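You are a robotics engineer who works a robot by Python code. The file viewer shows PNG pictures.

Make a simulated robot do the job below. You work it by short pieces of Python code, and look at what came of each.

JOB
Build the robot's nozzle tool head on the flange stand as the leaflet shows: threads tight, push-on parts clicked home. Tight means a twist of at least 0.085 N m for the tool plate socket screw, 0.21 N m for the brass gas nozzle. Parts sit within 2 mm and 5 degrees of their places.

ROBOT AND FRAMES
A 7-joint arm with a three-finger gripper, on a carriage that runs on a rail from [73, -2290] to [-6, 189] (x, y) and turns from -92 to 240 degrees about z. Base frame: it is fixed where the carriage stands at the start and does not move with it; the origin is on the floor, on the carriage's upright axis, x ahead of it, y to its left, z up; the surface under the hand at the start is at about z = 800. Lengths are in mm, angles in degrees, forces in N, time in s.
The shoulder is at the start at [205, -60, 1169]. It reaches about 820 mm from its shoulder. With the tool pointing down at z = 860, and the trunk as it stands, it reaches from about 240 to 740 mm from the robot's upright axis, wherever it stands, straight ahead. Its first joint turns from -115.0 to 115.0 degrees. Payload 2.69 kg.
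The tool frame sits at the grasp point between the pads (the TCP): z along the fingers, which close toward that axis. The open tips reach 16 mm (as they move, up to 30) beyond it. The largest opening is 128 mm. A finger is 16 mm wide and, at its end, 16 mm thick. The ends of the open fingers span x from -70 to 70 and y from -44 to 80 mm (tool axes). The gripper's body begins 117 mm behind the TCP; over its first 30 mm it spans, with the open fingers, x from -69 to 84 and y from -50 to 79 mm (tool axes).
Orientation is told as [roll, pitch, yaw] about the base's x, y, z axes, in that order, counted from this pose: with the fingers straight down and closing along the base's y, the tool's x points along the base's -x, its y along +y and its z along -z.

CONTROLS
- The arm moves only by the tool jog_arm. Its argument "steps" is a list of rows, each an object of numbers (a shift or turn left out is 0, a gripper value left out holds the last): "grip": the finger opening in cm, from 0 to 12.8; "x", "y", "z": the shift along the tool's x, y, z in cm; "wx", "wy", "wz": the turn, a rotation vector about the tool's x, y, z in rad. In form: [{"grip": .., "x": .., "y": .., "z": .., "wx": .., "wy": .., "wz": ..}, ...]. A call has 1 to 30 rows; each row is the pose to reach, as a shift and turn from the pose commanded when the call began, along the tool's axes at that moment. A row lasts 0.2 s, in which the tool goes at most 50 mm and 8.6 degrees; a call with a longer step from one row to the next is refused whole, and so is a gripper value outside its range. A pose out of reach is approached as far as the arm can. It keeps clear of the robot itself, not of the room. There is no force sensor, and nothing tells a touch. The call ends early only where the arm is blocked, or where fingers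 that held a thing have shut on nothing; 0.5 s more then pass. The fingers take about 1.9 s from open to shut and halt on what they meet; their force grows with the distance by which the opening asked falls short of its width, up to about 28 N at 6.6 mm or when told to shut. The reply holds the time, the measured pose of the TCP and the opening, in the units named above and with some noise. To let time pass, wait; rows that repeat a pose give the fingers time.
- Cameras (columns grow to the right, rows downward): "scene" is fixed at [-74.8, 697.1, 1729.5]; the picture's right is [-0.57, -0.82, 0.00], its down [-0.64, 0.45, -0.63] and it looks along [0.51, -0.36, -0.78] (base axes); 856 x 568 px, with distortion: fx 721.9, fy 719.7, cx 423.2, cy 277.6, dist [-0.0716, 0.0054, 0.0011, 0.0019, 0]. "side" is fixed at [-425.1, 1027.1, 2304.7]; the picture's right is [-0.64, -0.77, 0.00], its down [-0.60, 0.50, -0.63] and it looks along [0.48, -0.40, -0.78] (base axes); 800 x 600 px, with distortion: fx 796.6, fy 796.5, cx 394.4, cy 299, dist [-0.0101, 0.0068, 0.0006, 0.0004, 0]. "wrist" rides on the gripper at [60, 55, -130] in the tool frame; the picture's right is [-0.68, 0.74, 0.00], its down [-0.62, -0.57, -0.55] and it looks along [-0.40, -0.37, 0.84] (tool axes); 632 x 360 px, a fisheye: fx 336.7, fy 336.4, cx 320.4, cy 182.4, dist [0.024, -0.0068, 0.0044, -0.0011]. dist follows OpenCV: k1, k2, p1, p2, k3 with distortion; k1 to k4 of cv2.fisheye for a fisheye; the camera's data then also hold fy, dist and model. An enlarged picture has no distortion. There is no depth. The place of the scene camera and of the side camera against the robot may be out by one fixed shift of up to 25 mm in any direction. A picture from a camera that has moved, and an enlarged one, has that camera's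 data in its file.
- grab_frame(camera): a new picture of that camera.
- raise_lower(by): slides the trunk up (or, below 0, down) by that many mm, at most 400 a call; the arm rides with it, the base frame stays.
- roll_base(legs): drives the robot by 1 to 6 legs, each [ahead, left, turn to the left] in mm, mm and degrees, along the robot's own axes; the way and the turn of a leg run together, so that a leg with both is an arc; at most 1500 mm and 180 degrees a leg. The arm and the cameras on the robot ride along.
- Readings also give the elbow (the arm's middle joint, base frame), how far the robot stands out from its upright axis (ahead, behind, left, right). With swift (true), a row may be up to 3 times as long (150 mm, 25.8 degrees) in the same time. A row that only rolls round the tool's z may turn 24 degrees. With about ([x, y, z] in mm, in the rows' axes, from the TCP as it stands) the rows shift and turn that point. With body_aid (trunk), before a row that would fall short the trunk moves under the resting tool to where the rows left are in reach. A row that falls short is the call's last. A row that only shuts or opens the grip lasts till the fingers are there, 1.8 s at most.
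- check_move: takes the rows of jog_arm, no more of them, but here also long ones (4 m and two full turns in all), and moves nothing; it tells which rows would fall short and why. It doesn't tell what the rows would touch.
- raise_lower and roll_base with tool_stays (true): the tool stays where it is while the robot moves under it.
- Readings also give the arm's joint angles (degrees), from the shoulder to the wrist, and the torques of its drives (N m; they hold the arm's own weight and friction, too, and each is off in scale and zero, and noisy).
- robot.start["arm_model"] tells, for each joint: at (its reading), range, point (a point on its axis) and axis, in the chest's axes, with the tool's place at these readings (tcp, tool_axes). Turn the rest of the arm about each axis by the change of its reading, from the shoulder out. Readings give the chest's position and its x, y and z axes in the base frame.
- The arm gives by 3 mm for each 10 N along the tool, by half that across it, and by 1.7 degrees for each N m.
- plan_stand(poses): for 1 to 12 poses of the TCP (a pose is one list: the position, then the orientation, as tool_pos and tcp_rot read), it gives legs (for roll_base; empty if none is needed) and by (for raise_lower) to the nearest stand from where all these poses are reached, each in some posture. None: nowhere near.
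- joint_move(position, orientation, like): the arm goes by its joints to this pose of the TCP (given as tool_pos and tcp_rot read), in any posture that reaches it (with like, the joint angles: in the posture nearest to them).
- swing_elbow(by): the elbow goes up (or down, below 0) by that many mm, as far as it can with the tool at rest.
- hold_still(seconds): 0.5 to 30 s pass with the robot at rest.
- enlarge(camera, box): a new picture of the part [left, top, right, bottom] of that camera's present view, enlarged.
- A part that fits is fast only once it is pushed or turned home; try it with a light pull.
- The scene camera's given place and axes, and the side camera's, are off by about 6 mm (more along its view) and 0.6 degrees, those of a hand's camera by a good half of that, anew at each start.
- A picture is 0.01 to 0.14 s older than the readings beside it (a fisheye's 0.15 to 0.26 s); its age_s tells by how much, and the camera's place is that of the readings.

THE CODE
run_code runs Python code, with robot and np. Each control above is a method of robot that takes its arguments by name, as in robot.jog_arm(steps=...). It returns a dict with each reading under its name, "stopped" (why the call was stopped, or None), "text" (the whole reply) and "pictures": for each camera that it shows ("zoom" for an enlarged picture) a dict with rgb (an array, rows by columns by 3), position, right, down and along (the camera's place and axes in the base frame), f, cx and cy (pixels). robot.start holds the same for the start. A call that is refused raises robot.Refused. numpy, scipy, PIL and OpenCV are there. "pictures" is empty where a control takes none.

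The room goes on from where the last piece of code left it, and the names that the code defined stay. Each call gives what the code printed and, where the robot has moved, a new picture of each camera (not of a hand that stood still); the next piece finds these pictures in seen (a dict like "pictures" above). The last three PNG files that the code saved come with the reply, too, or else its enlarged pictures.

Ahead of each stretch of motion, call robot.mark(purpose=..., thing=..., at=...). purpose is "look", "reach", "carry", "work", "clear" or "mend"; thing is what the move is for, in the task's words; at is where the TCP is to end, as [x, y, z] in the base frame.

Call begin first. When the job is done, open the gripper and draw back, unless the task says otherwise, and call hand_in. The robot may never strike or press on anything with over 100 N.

Request:
begin()

```text
The code runs in /workdir/runs/start0.
time: 0.0
tool_pos: [535.5, 44.0, 1130.6]
tcp_rot: [0.0, 0.1, 0.0]
opening: 128.1
joint angles: [22.5, -40.0, 16.5, 92.8, -24.1, 83.8, -6.7]
joint torques: [-0.27, -0.04, -10.4, -5.07, 0.02, -0.01, 0.02]
elbow: [316.1, -24.9, 1451.9]
trunk travel left (down, up): [-806.0, 184.0]
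robot x, y, heading: [-0.2, 3.2, -0.0]
stands out: [616.0, 219.0, 402.0, 2504.0]
chest position: [0.3, -0.7, 1188.5]
chest axes: [[1.0, 0.0, 0.0], [0.0, 1.0, 0.0], [0.0, 0.0, 1.0]]
at 0 s; pictures: scene, wrist, side
```

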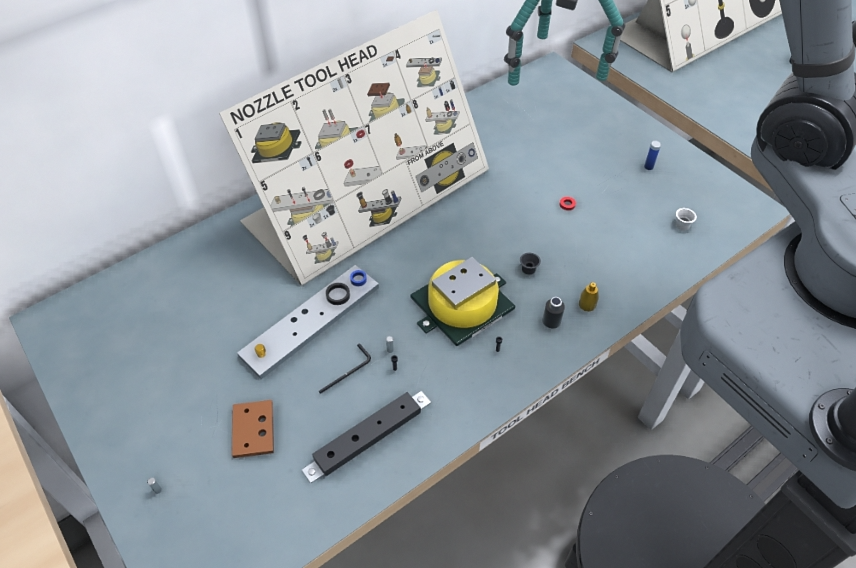

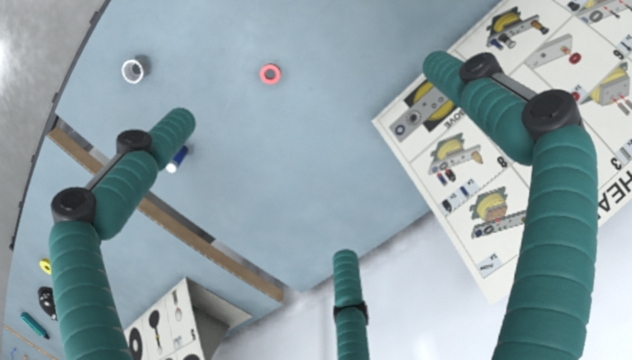

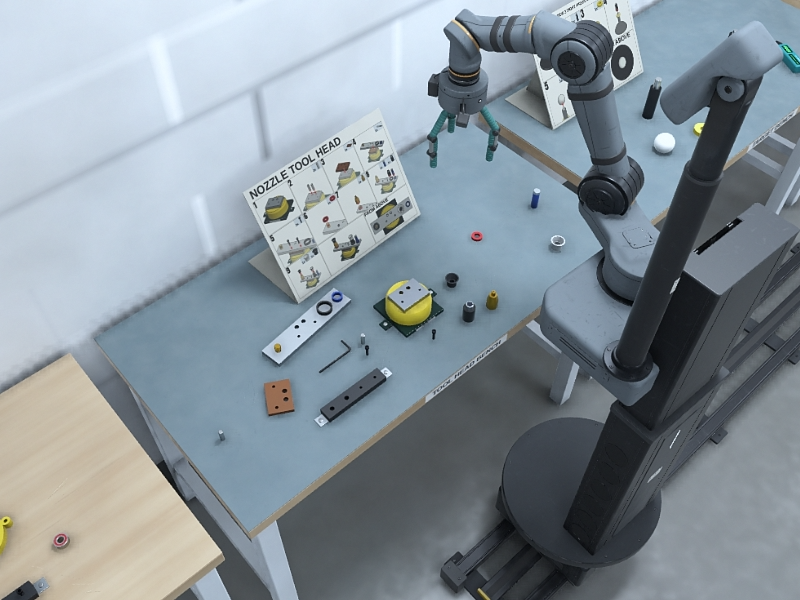

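```python
from PIL import Image
import cv2
print(robot.start.keys())
print(robot.start['arm_model'])
print(robot.start['text'])
def zoom(cam, box, name=None):
    r = robot.enlarge(camera=cam, box=box)
    p = r['pictures']['zoom']
    if name: Image.fromarray(p['rgb']).save(name)
    return p
p=zoom('scene',[215,70,365,190],'a.png')
print({k:v for k,v in p.items() if k!='rgb'}, p['rgb'].shape)
p=zoom('scene',[335,10,485,140],'b.png')
p=zoom('scene',[255,150,405,285],'c.png')
```

```text
dict_keys(['stopped', 'text', 'time', 'tool_pos', 'tcp_rot', 'opening', 'joint angles', 'joint torques', 'elbow', 'trunk travel left (down, up)', 'robot x, y, heading', 'stands out', 'chest position', 'chest axes', 'pictures', 'arm_model'])
{'at': [22.51, -39.98, 16.5, 92.82, -24.14, 83.8, -6.66], 'range': [[-112.0, 112.0], [-135.0, 135.0], [-18.0, 155.0], [2.0, 147.0], [-164.0, 164.0], [-164.0, 164.0], [-172.0, 172.0]], 'point': [[60.0, 0.0, -100.0], [205.0, -60.1, -20.0], [205.0, -60.1, 0.0], [315.0, -25.5, 265.4], [393.2, -0.9, 273.9], [535.8, 44.0, 221.4], [535.9, 44.1, 151.4]], 'axis': [[0.0, 0.0, -1.0], [0.0, 0.0, -1.0], [-0.3003, 0.9539, 0.0], [-0.3003, 0.9539, 0.0], [0.9001, 0.2834, -0.3309], [0.1012, 0.8603, -0.4996], [0.0001, 0.0006, -1.0]], 'slides': [False, False, False, False, False, False, False], 'tcp': [535.9, 44.2, -58.6], 'tool_axes': [[-1.0, 0.0007, -0.0001], [0.0007, 1.0, 0.0006], [0.0001, 0.0006, -1.0]]}
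time: 0.0
tool_pos: [535.5, 44.0, 1130.6]
tcp_rot: [0.0, 0.1, 0.0]
opening: 128.1
joint angles: [22.5, -40.0, 16.5, 92.8, -24.1, 83.8, -6.7]
joint torques: [-0.27, -0.04, -10.4, -5.07, 0.02, -0.01, 0.02]
elbow: [316.1, -24.9, 1451.9]
trunk travel left (down, up): [-806.0, 184.0]
robot x, y, heading: [-0.2, 3.2, -0.0]
stands out: [616.0, 219.0, 402.0, 2504.0]
chest position: [0.3, -0.7, 1188.5]
chest axes: [[1.0, 0.0, 0.0], [0.0, 1.0, 0.0], [0.0, 0.0, 1.0]]
{'position': array([ -74.8,  697.1, 1729.5]), 'right': array([-0.5714, -0.8206,  0.    ]), 'down': array([-0.6403,  0.4459, -0.6255]), 'along': array([ 0.5133, -0.3574, -0.7803]), 'f': 3331.1, 'cx': 1050.3, 'cy': 974.8, 'age_s': 0.113} (569, 856, 3)
at 0 s; pictures: a.png, b.png, c.png
```

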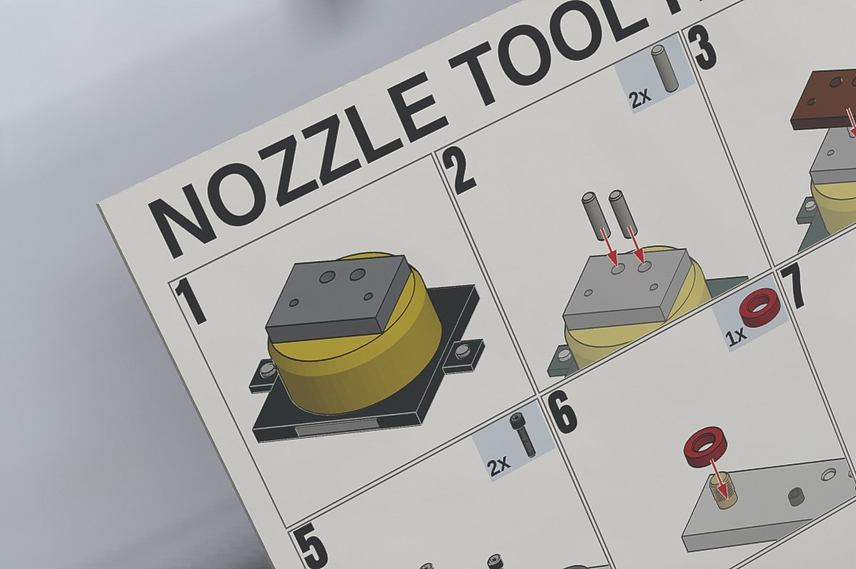

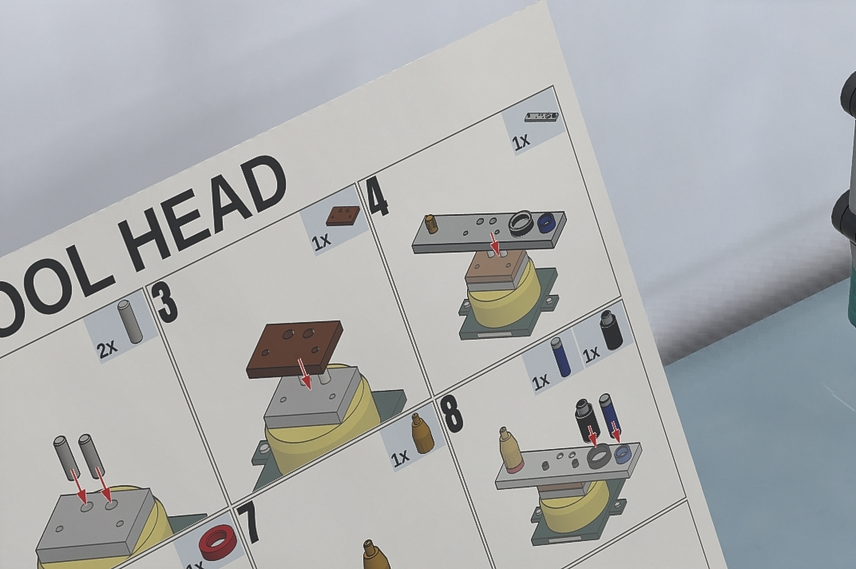

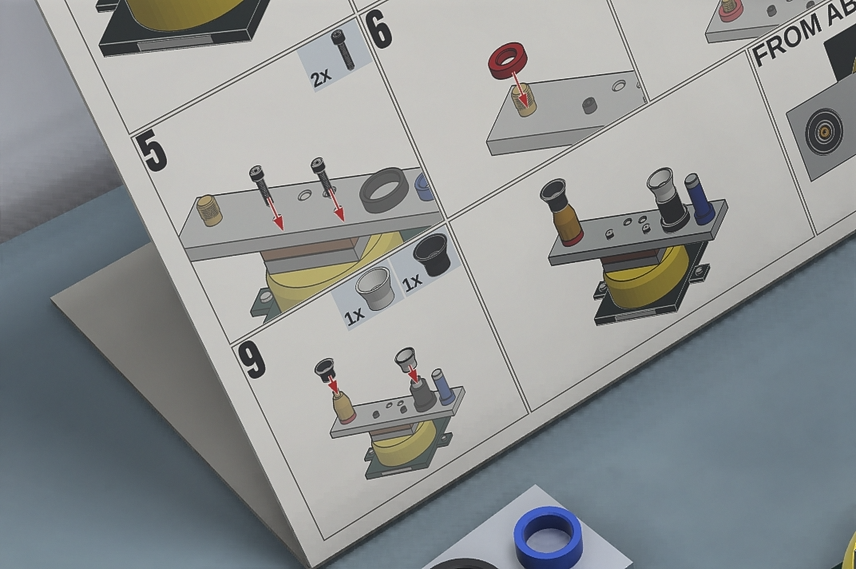

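```python
p=zoom('scene',[375,110,495,200],'a.png')
p=zoom('scene',[230,255,390,385],'b.png')
p=zoom('scene',[400,245,530,360],'c.png')
```

```text
at 0 s; pictures: a.png, b.png, c.png
```

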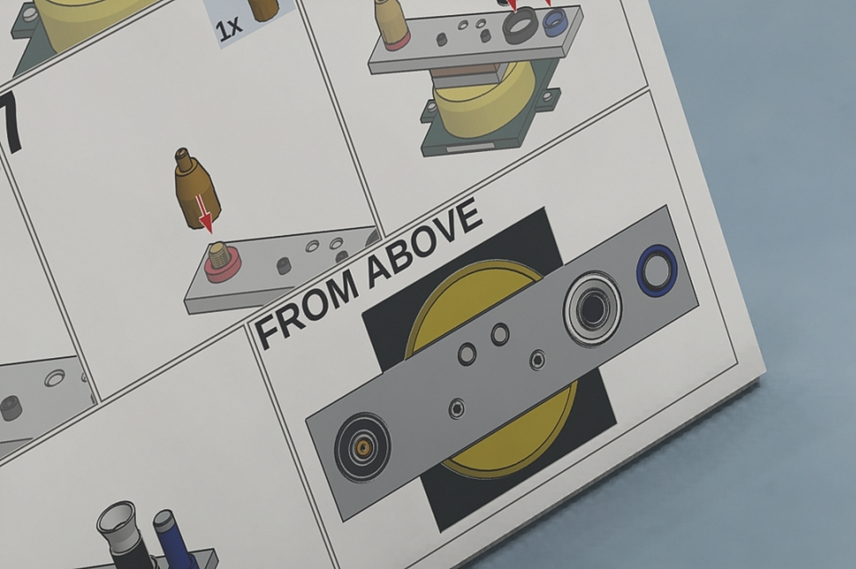

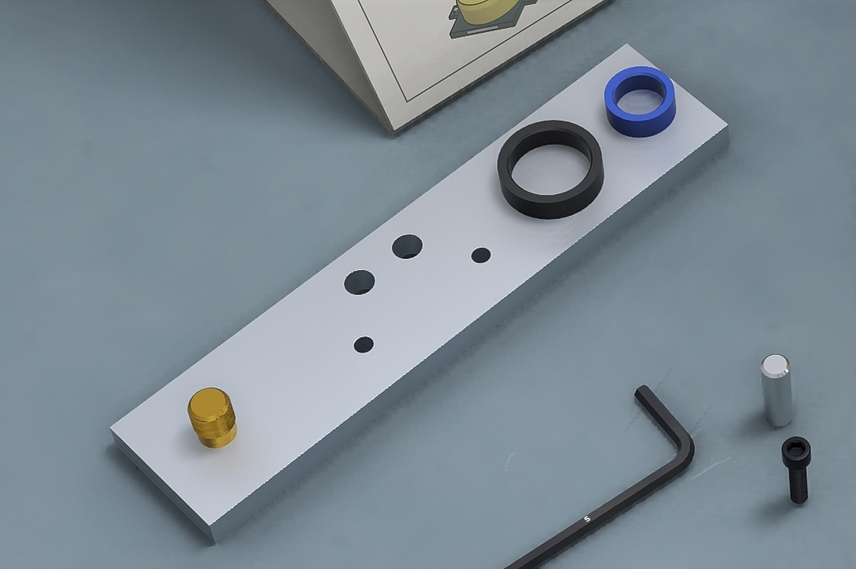

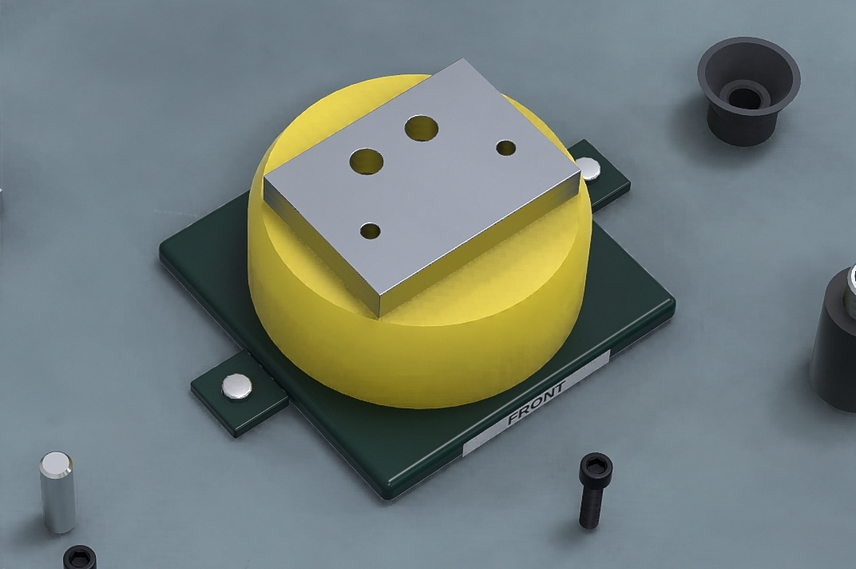

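```python
p=zoom('scene',[485,240,615,360],'a.png')
p=zoom('scene',[300,325,440,410],'b.png')
p=zoom('scene',[545,130,715,245],'c.png')
```

```text
at 0 s; pictures: a.png, b.png, c.png
```

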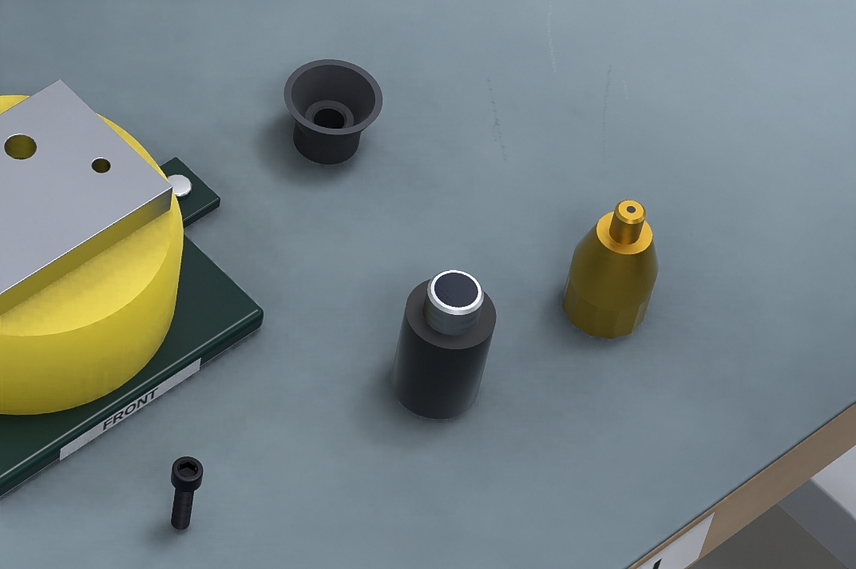

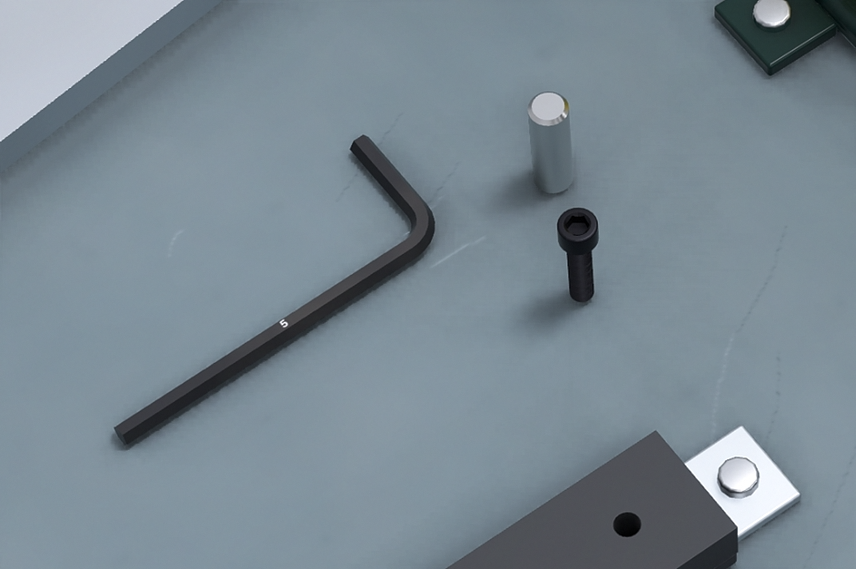

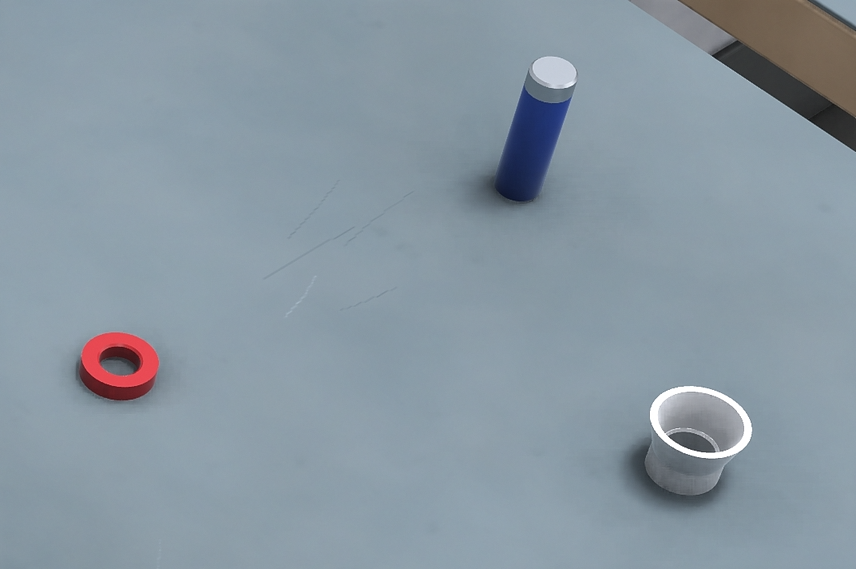

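```python
p=zoom('scene',[210,385,310,470],'a.png')
p=zoom('scene',[295,380,440,490],'b.png')
p=zoom('scene',[110,450,200,520],'c.png')
```

```text
at 0 s; pictures: a.png, b.png, c.png
```

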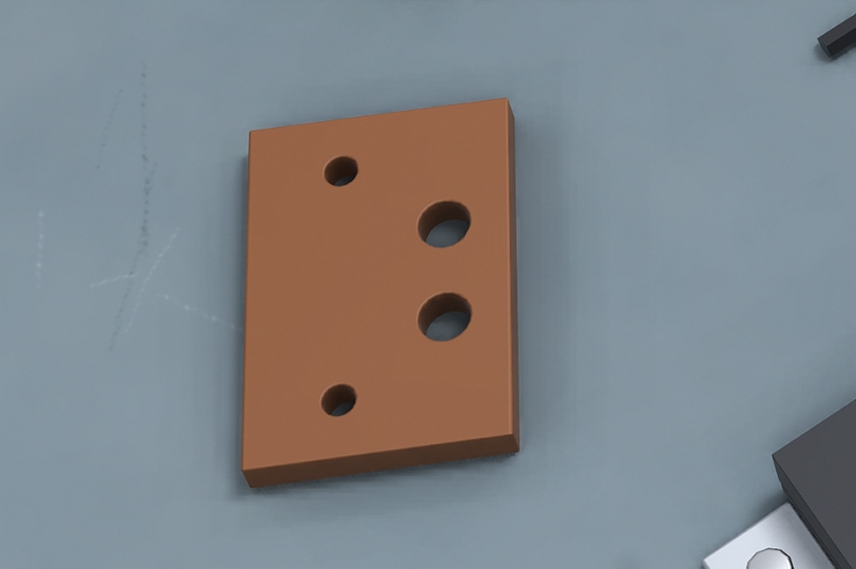

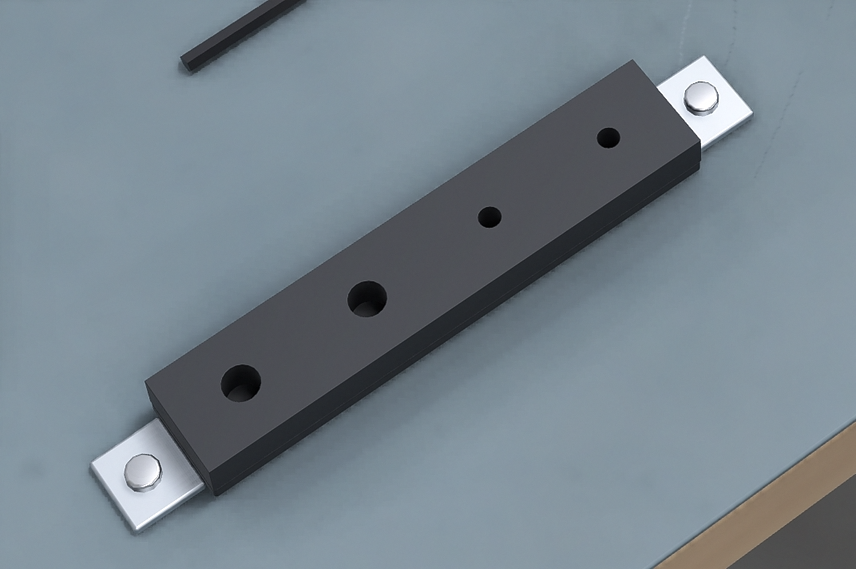

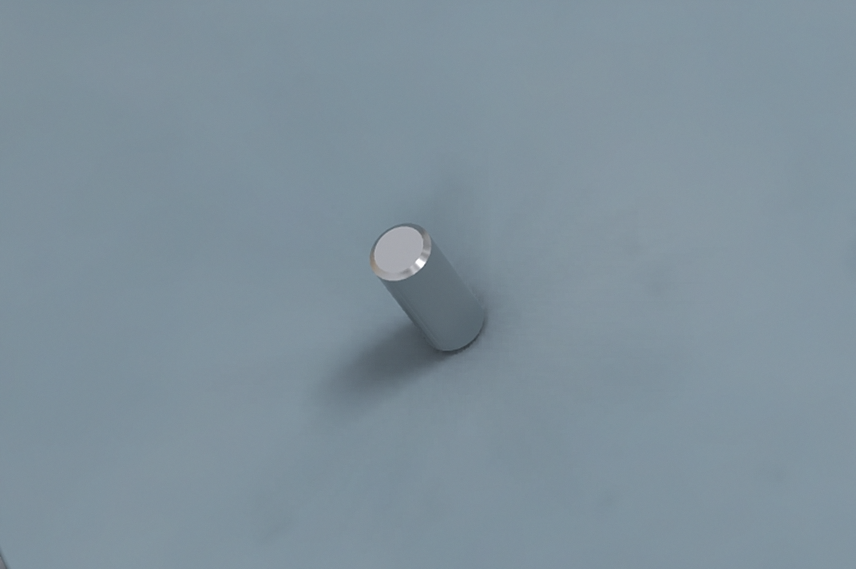

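```python
from scipy.spatial.transform import Rotation as Rot
from scipy.optimize import least_squares
np.set_printoptions(precision=2, suppress=True, linewidth=160)
S0=robot.start['pictures']
for k,v in S0.items(): print(k,{a:b for a,b in v.items() if a!='rgb'})
def nrm(p,uv):
    uv=np.array(uv,float).reshape(-1,1,2)
    K=np.array([[p['f'],0,p['cx']],[0,p.get('fy',p['f']),p['cy']],[0,0,1]])
    if 'dist' in p:
        if 'fish' in str(p.get('model','')): o=cv2.fisheye.undistortPoints(uv,K,np.array(p['dist'],float))
        else: o=cv2.undistortPoints(uv,K,np.array(p['dist'],float))
        return o.reshape(-1,2)
    return (uv.reshape(-1,2)-[p['cx'],p['cy']])/p['f']
def Rc(p): return np.array([p['right'],p['down'],p['along']],float).T
def onz(p,uv,z):
    n=nrm(p,uv); d=np.c_[n,np.ones(len(n))]@Rc(p).T
    o=np.array(p['position']); return (o+d*((z-o[2])/d[:,2:3])).squeeze()
for n,uv,z in [('pin1',(390,350),800),('pin2',(156,491),800),('screw1',(395,369),800),('screw2',(498,350),800),('spacer',(252,428),808),('plate',(308,318),812),('stand',(464,281),860),('washer',(568,203),805),('nozzle',(588,305),800),('body',(552,321),800),('blue',(650,166),800),('white',(683,226),800),('blackcup',(529,269),800),('leafL',(302,284),800),('leafR',(489,170),800)]:
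    print(n,onz(S0['scene'],uv,z))
r=robot.grab_frame(camera='wrist'); print(r.keys()); print(r['text'])
r=robot.enlarge(camera='wrist',box=[217,44,323,104]); print(r.keys()); print(r['text']); p=r['pictures']['zoom']; print({a:b for a,b in p.items() if a!='rgb'},p['rgb'].shape)
```

```text
scene {'position': array([ -74.8,  697.1, 1729.5]), 'right': array([-0.57, -0.82,  0.  ]), 'down': array([-0.64,  0.45, -0.63]), 'along': array([ 0.51, -0.36, -0.78]), 'f': 721.9, 'cx': 423.2, 'cy': 277.6, 'fy': 719.7, 'dist': array([-0.07,  0.01,  0.  ,  0.  ,  0.  ]), 'model': 'radial', 'age_s': 0.113}
wrist {'position': array([ 474.7,   99.6, 1260.8]), 'right': array([ 0.68,  0.74, -0.  ]), 'down': array([ 0.62, -0.57,  0.55]), 'along': array([ 0.4 , -0.37, -0.84]), 'f': 336.7, 'cx': 320.4, 'cy': 182.4, 'fy': 336.4, 'dist': array([ 0.02, -0.01,  0.  , -0.  ]), 'model': 'fisheye', 'age_s': 0.223}
side {'position': array([-425.1, 1027.1, 2304.7]), 'right': array([-0.64, -0.77,  0.  ]), 'down': array([-0.6 ,  0.5 , -0.63]), 'along': array([ 0.48, -0.4 , -0.78]), 'f': 796.6, 'cx': 394.4, 'cy': 299.0, 'fy': 796.5, 'dist': array([-0.01,  0.01,  0.  ,  0.  ,  0.  ]), 'model': 'radial', 'age_s': 0.118}
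pin1 [448.95 394.28 800.  ]
pin2 [439.18 780.   800.  ]
screw1 [416.29 406.73 800.  ]
screw2 [354.65 258.86 800.  ]
spacer [445.79 629.12 808.  ]
plate [565.08 470.96 812.  ]
stand [455.82 251.2  860.  ]
washer [526.26 -38.16 805.  ]
nozzle [339.16  86.57 800.  ]
body [348.51 155.02 800.  ]
blue [ 514.48 -238.4   800.  ]
white [ 370.93 -172.16  800.  ]
blackcup [451.01 116.05 800.  ]
leafL [639.4 442.5 800. ]
leafR [679.43  21.34 800.  ]
dict_keys(['stopped', 'text', 'taken', 'pictures'])
taken
dict_keys(['stopped', 'text', '5.47 times; it has an f, cx and cy of its own', 'pictures'])
5.47 times; it has an f, cx and cy of its own
{'position': array([ 474.7,   99.6, 1260.8]), 'right': array([ 0.68,  0.74, -0.  ]), 'down': array([ 0.62, -0.57,  0.55]), 'along': array([ 0.4 , -0.37, -0.84]), 'f': 1841.9, 'cx': 617.0, 'cy': 947.4, 'age_s': 0.223} (632, 632, 3)
at 0 s; pictures: 015_zoom.png
```

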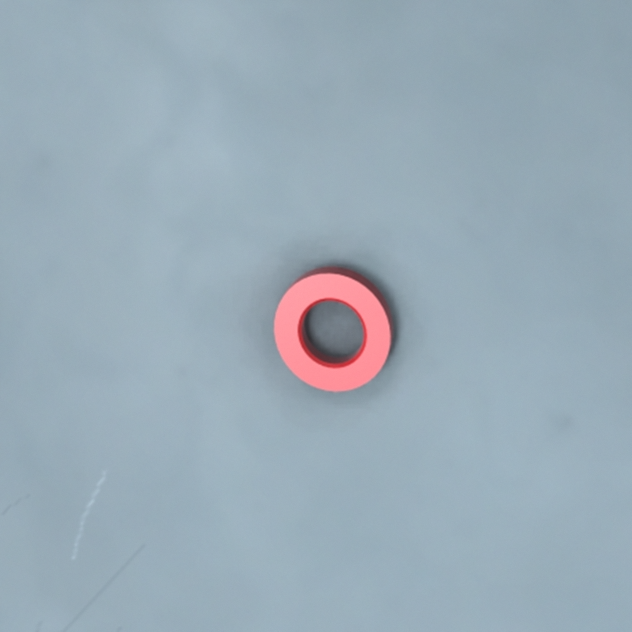

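```python
for i in range(4):
    p=robot.grab_frame(camera='wrist')['pictures']['wrist']; print(p['position'],p['right'].tolist(),p['along'].tolist(),p['age_s'])
p=zoom('scene',[485,0,645,100],'a.png')
p=zoom('side',[400,40,540,180],'b.png')
p=zoom('wrist',[140,0,500,360],'c.png');print({a:b for a,b in p.items() if a!='rgb'})
```

```text
[ 474.7   99.6 1260.8] [0.6773, 0.7357, -0.0006] [0.4022, -0.371, -0.837] 0.223
[ 474.7   99.6 1260.8] [0.6773, 0.7357, -0.0006] [0.4022, -0.371, -0.837] 0.223
[ 474.7   99.6 1260.8] [0.6773, 0.7357, -0.0006] [0.4022, -0.371, -0.837] 0.223
[ 474.7   99.6 1260.8] [0.6773, 0.7357, -0.0006] [0.4022, -0.371, -0.837] 0.223
{'position': array([ 474.7,   99.6, 1260.8]), 'right': array([ 0.68,  0.74, -0.  ]), 'down': array([ 0.62, -0.57,  0.55]), 'along': array([ 0.4 , -0.37, -0.84]), 'f': 480.8, 'cx': 316.7, 'cy': 321.0, 'age_s': 0.223}
at 0 s; pictures: a.png, b.png, c.png
```

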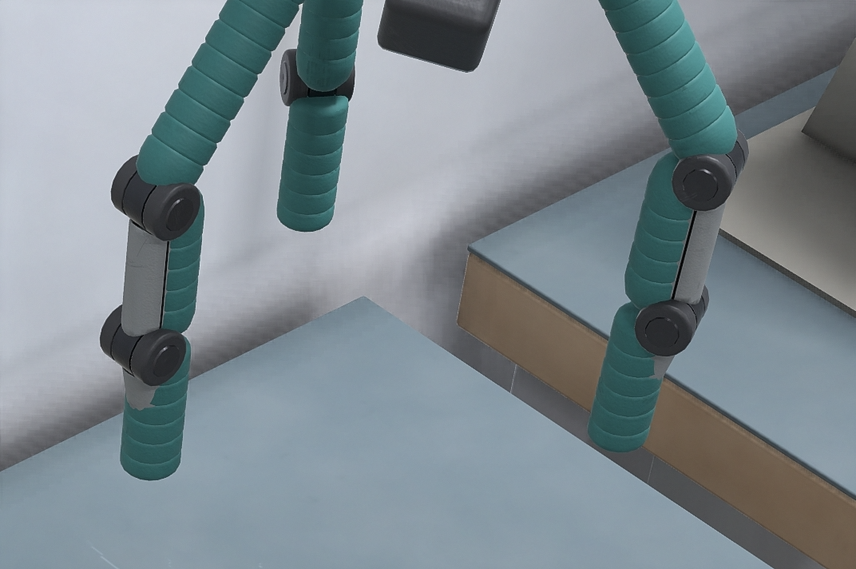

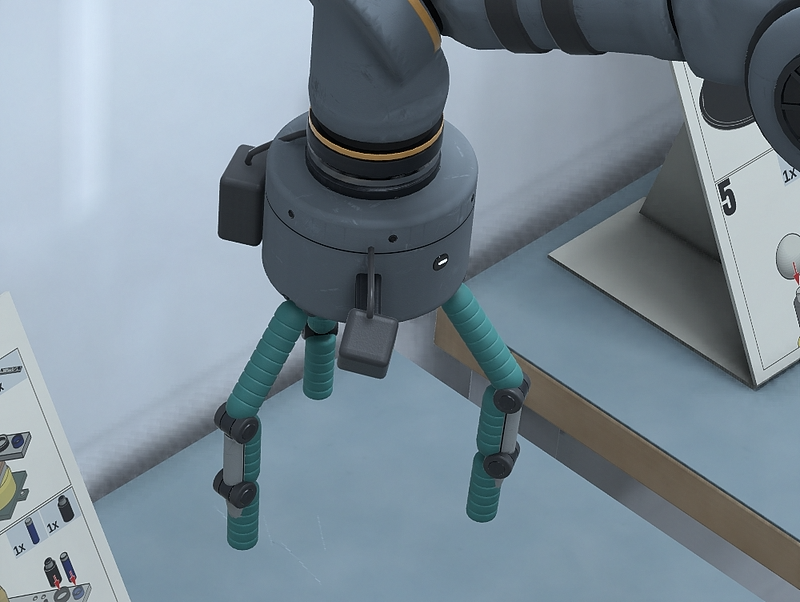

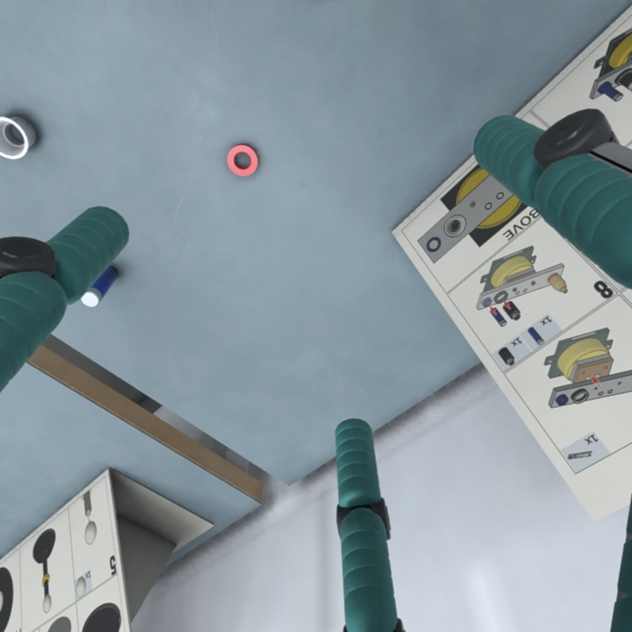

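```python
import pickle, json
R0=np.diag([-1.,1,-1])
def Rof(rpy): return Rot.from_euler('xyz',rpy,degrees=True).as_matrix()@R0
def rpyof(R): return Rot.from_matrix(R@R0.T).as_euler('xyz',degrees=True)
def orth(M):
    U,_,V=np.linalg.svd(M); return U@V
st=robot.start
Rt=Rof(st['tcp_rot']); w=S0['wrist']
print(Rt.T@(w['position']-st['tool_pos']), (Rt.T@Rc(w)).T.tolist())
# corrections: [dx,dy,dz (camera axes), rotvec deg (camera axes)]
CAL={'scene':np.zeros(6),'side':np.zeros(6),'wrist':np.zeros(6)}
POSEC={}
pose_id=0
LOG={0:{k:v for k,v in st.items() if k not in('pictures',)}}
def campose(p,cal=None,pc=None):
    cal=CAL if cal is None else cal; pc=POSEC if pc is None else pc
    R=orth(Rc(p)); o=np.array(p['position'],float); c=cal[p['cam']]
    o=o+R@c[:3]; R=R@Rot.from_rotvec(np.radians(c[3:])).as_matrix()
    if p['cam']=='wrist' and p['pid'] in pc:
        d=pc[p['pid']]; dR=Rot.from_rotvec(np.radians(d[3:])).as_matrix(); t=np.array(LOG[p['pid']]['tool_pos'])
        o=t+dR@(o-t)+d[:3]; R=dR@R
    return o,R
def proj(p,P,cal=None,pc=None):
    o,R=campose(p,cal,pc); q=(np.array(P,float).reshape(-1,3)-o)@R
    n=q[:,:2]/q[:,2:3]
    if 'dist' in p:
        K=np.array([[p['f'],0,p['cx']],[0,p['fy'],p['cy']],[0,0,1]])
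        if p['model']=='fisheye': uv=cv2.fisheye.distortPoints(n.reshape(-1,1,2),K,np.array(p['dist'],float)).reshape(-1,2)
        else: uv=cv2.projectPoints(q,np.zeros(3),np.zeros(3),K,np.array(p['dist'],float))[0].reshape(-1,2)
    else: uv=n*p['f']+[p['cx'],p['cy']]
    return uv.squeeze()
def rays(p,uv):
    o,R=campose(p); n=nrm(p,uv); d=np.c_[n,np.ones(len(n))]@R.T
    return o,d/np.linalg.norm(d,axis=1,keepdims=True)
def onz(p,uv,z):
    o,d=rays(p,uv); return (o+d*((z-o[2])/d[:,2:3])).squeeze()
def tag(p,cam): p=dict(p); p['cam']=cam; p['pid']=pose_id; return p
for k in S0: S0[k]=tag(S0[k],k)
def frame(cam): return tag(robot.grab_frame(camera=cam)['pictures'][cam],cam)
def zoom(cam,box,name=None):
    p=tag(robot.enlarge(camera=cam,box=[int(round(b)) for b in box])['pictures']['zoom'],cam)
    if name: Image.fromarray(p['rgb']).save(name)
    return p
SZ={'scene':(856,568),'side':(800,600),'wrist':(632,360)}
def zat(cam,P,mag=6,name=None):
    f=frame(cam) if cam=='wrist' else S0[cam]
    u,v=proj(f,P); W,H=SZ[cam]; hw=W/mag/2; hh=(H/mag/2 if cam!='wrist' else hw)
    u=np.clip(u,hw,W-hw); v=np.clip(v,hh,H-hh)
    return zoom(cam,[u-hw,v-hh,u+hw,v+hh],name)
def samp(img,uv):
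    uv=np.asarray(uv,np.float32); sh=uv.shape[:-1]
    m=uv.reshape(-1,sh[-1],2)
    return cv2.remap(img.astype(np.float32),m[...,0],m[...,1],cv2.INTER_LINEAR,borderMode=cv2.BORDER_REPLICATE).reshape(*sh,3)
def fitcirc(p,uv,z,r,w=1.2,ang=None,pol=0,it=3):
    # horizontal circle near pixel uv; returns centre pixel, 3D centre at z, radius, rms, edge pixels
    c=onz(p,uv,z)
    a=np.radians(np.arange(0,360,4) if ang is None else np.arange(ang[0],ang[1],3))
    for k in range(it):
        t=np.linspace(-w,w,61); rr=r+t
        P=c+np.stack([np.cos(a)[:,None]*rr,np.sin(a)[:,None]*rr,0*a[:,None]*rr],-1)
        im=samp(cv2.GaussianBlur(p['rgb'].astype(np.float32),(0,0),0.8),proj(p,P.reshape(-1,3)).reshape(len(a),-1,2))
        g=np.gradient(im,axis=1); g=np.linalg.norm(g,axis=2) if pol==0 else pol*g.sum(2)
        from scipy.ndimage import gaussian_filter1d
        g=gaussian_filter1d(g,1.5,axis=1)
        j=g.argmax(1); E=P[np.arange(len(a)),j]
        s=least_squares(lambda x:np.hypot(E[:,0]-x[0],E[:,1]-x[1])-x[2],[c[0],c[1],r],loss='cauchy',f_scale=0.12)
        c=np.array([s.x[0],s.x[1],z]); r=s.x[2]; w=max(w*0.6,0.5)
    return dict(uv=proj(p,c),c=c,r=r,mad=np.median(np.abs(s.fun)),E=proj(p,E))
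def circ(c,r,n=60):
    a=np.linspace(0,2*np.pi,n); return np.array(c)+np.c_[r*np.cos(a),r*np.sin(a),0*a]
def draw(p,lines=(),pts=(),name=None,px=()):
    im=p['rgb'].copy()
    for L in lines: cv2.polylines(im,[np.round(proj(p,L)*16).astype(np.int32)],False,(255,0,255),1,cv2.LINE_AA,4)
    for P in pts:
        u=proj(p,P); cv2.drawMarker(im,tuple(int(round(x)) for x in u),(255,0,0),cv2.MARKER_CROSS,9,1)
    for E in px:
        for u in np.reshape(E,(-1,2)): cv2.circle(im,tuple(int(round(x)) for x in u),1,(0,255,0),-1)
    if name: Image.fromarray(im).save(name)
    return im
def sheet(ims,name,cols=2):
    h=max(i.shape[0] for i in ims); w=max(i.shape[1] for i in ims); rows=(len(ims)+cols-1)//cols
    o=np.zeros((h*rows,w*min(cols,len(ims)),3),np.uint8)
    for k,i in enumerate(ims): o[k//cols*h:k//cols*h+i.shape[0],k%cols*w:k%cols*w+i.shape[1]]=i
    Image.fromarray(o).save(name)
PT={'pin1':[449,394,815],'pin2':[439,780,815],'screw1':[416,407,815],'screw2':[355,259,815],'spacer':[446,629,808],'plate':[565,471,812],'plateA':[565,550,812],'plateB':[565,390,812],'stand':[456,251,840],'washer':[526,-38,805],'nozzle':[339,87,820],'body':[348,155,820],'blue':[514,-238,825],'white':[371,-172,815],'blackcup':[451,116,810],'leafL':[639,442,800],'leafR':[679,21,800],'barA':[335,390,810],'barB':[335,575,810],'key':[440,470,800]}
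ZS={k:zat('scene',P) for k,P in PT.items()}
ZD={k:zat('side',P) for k,P in PT.items()}
ZW0={k:zat('wrist',PT[k],5) for k in ['washer','blue','white','leafR']}
sheet([ZW0[k]['rgb'] for k in ZW0],'a.png')
sheet([ZS[k]['rgb'] for k in ZW0],'b.png')
sheet([ZD[k]['rgb'] for k in ZW0],'c.png')
```

```text
[  61.03   55.6  -130.09] [[-0.6773000156103893, 0.7357, -0.0005821118160749519], [-0.6150440180967657, -0.5667, -0.5482742888403443], [-0.4036602272567812, -0.371, 0.8362967541076575]]
at 0 s; pictures: a.png, b.png, c.png
```

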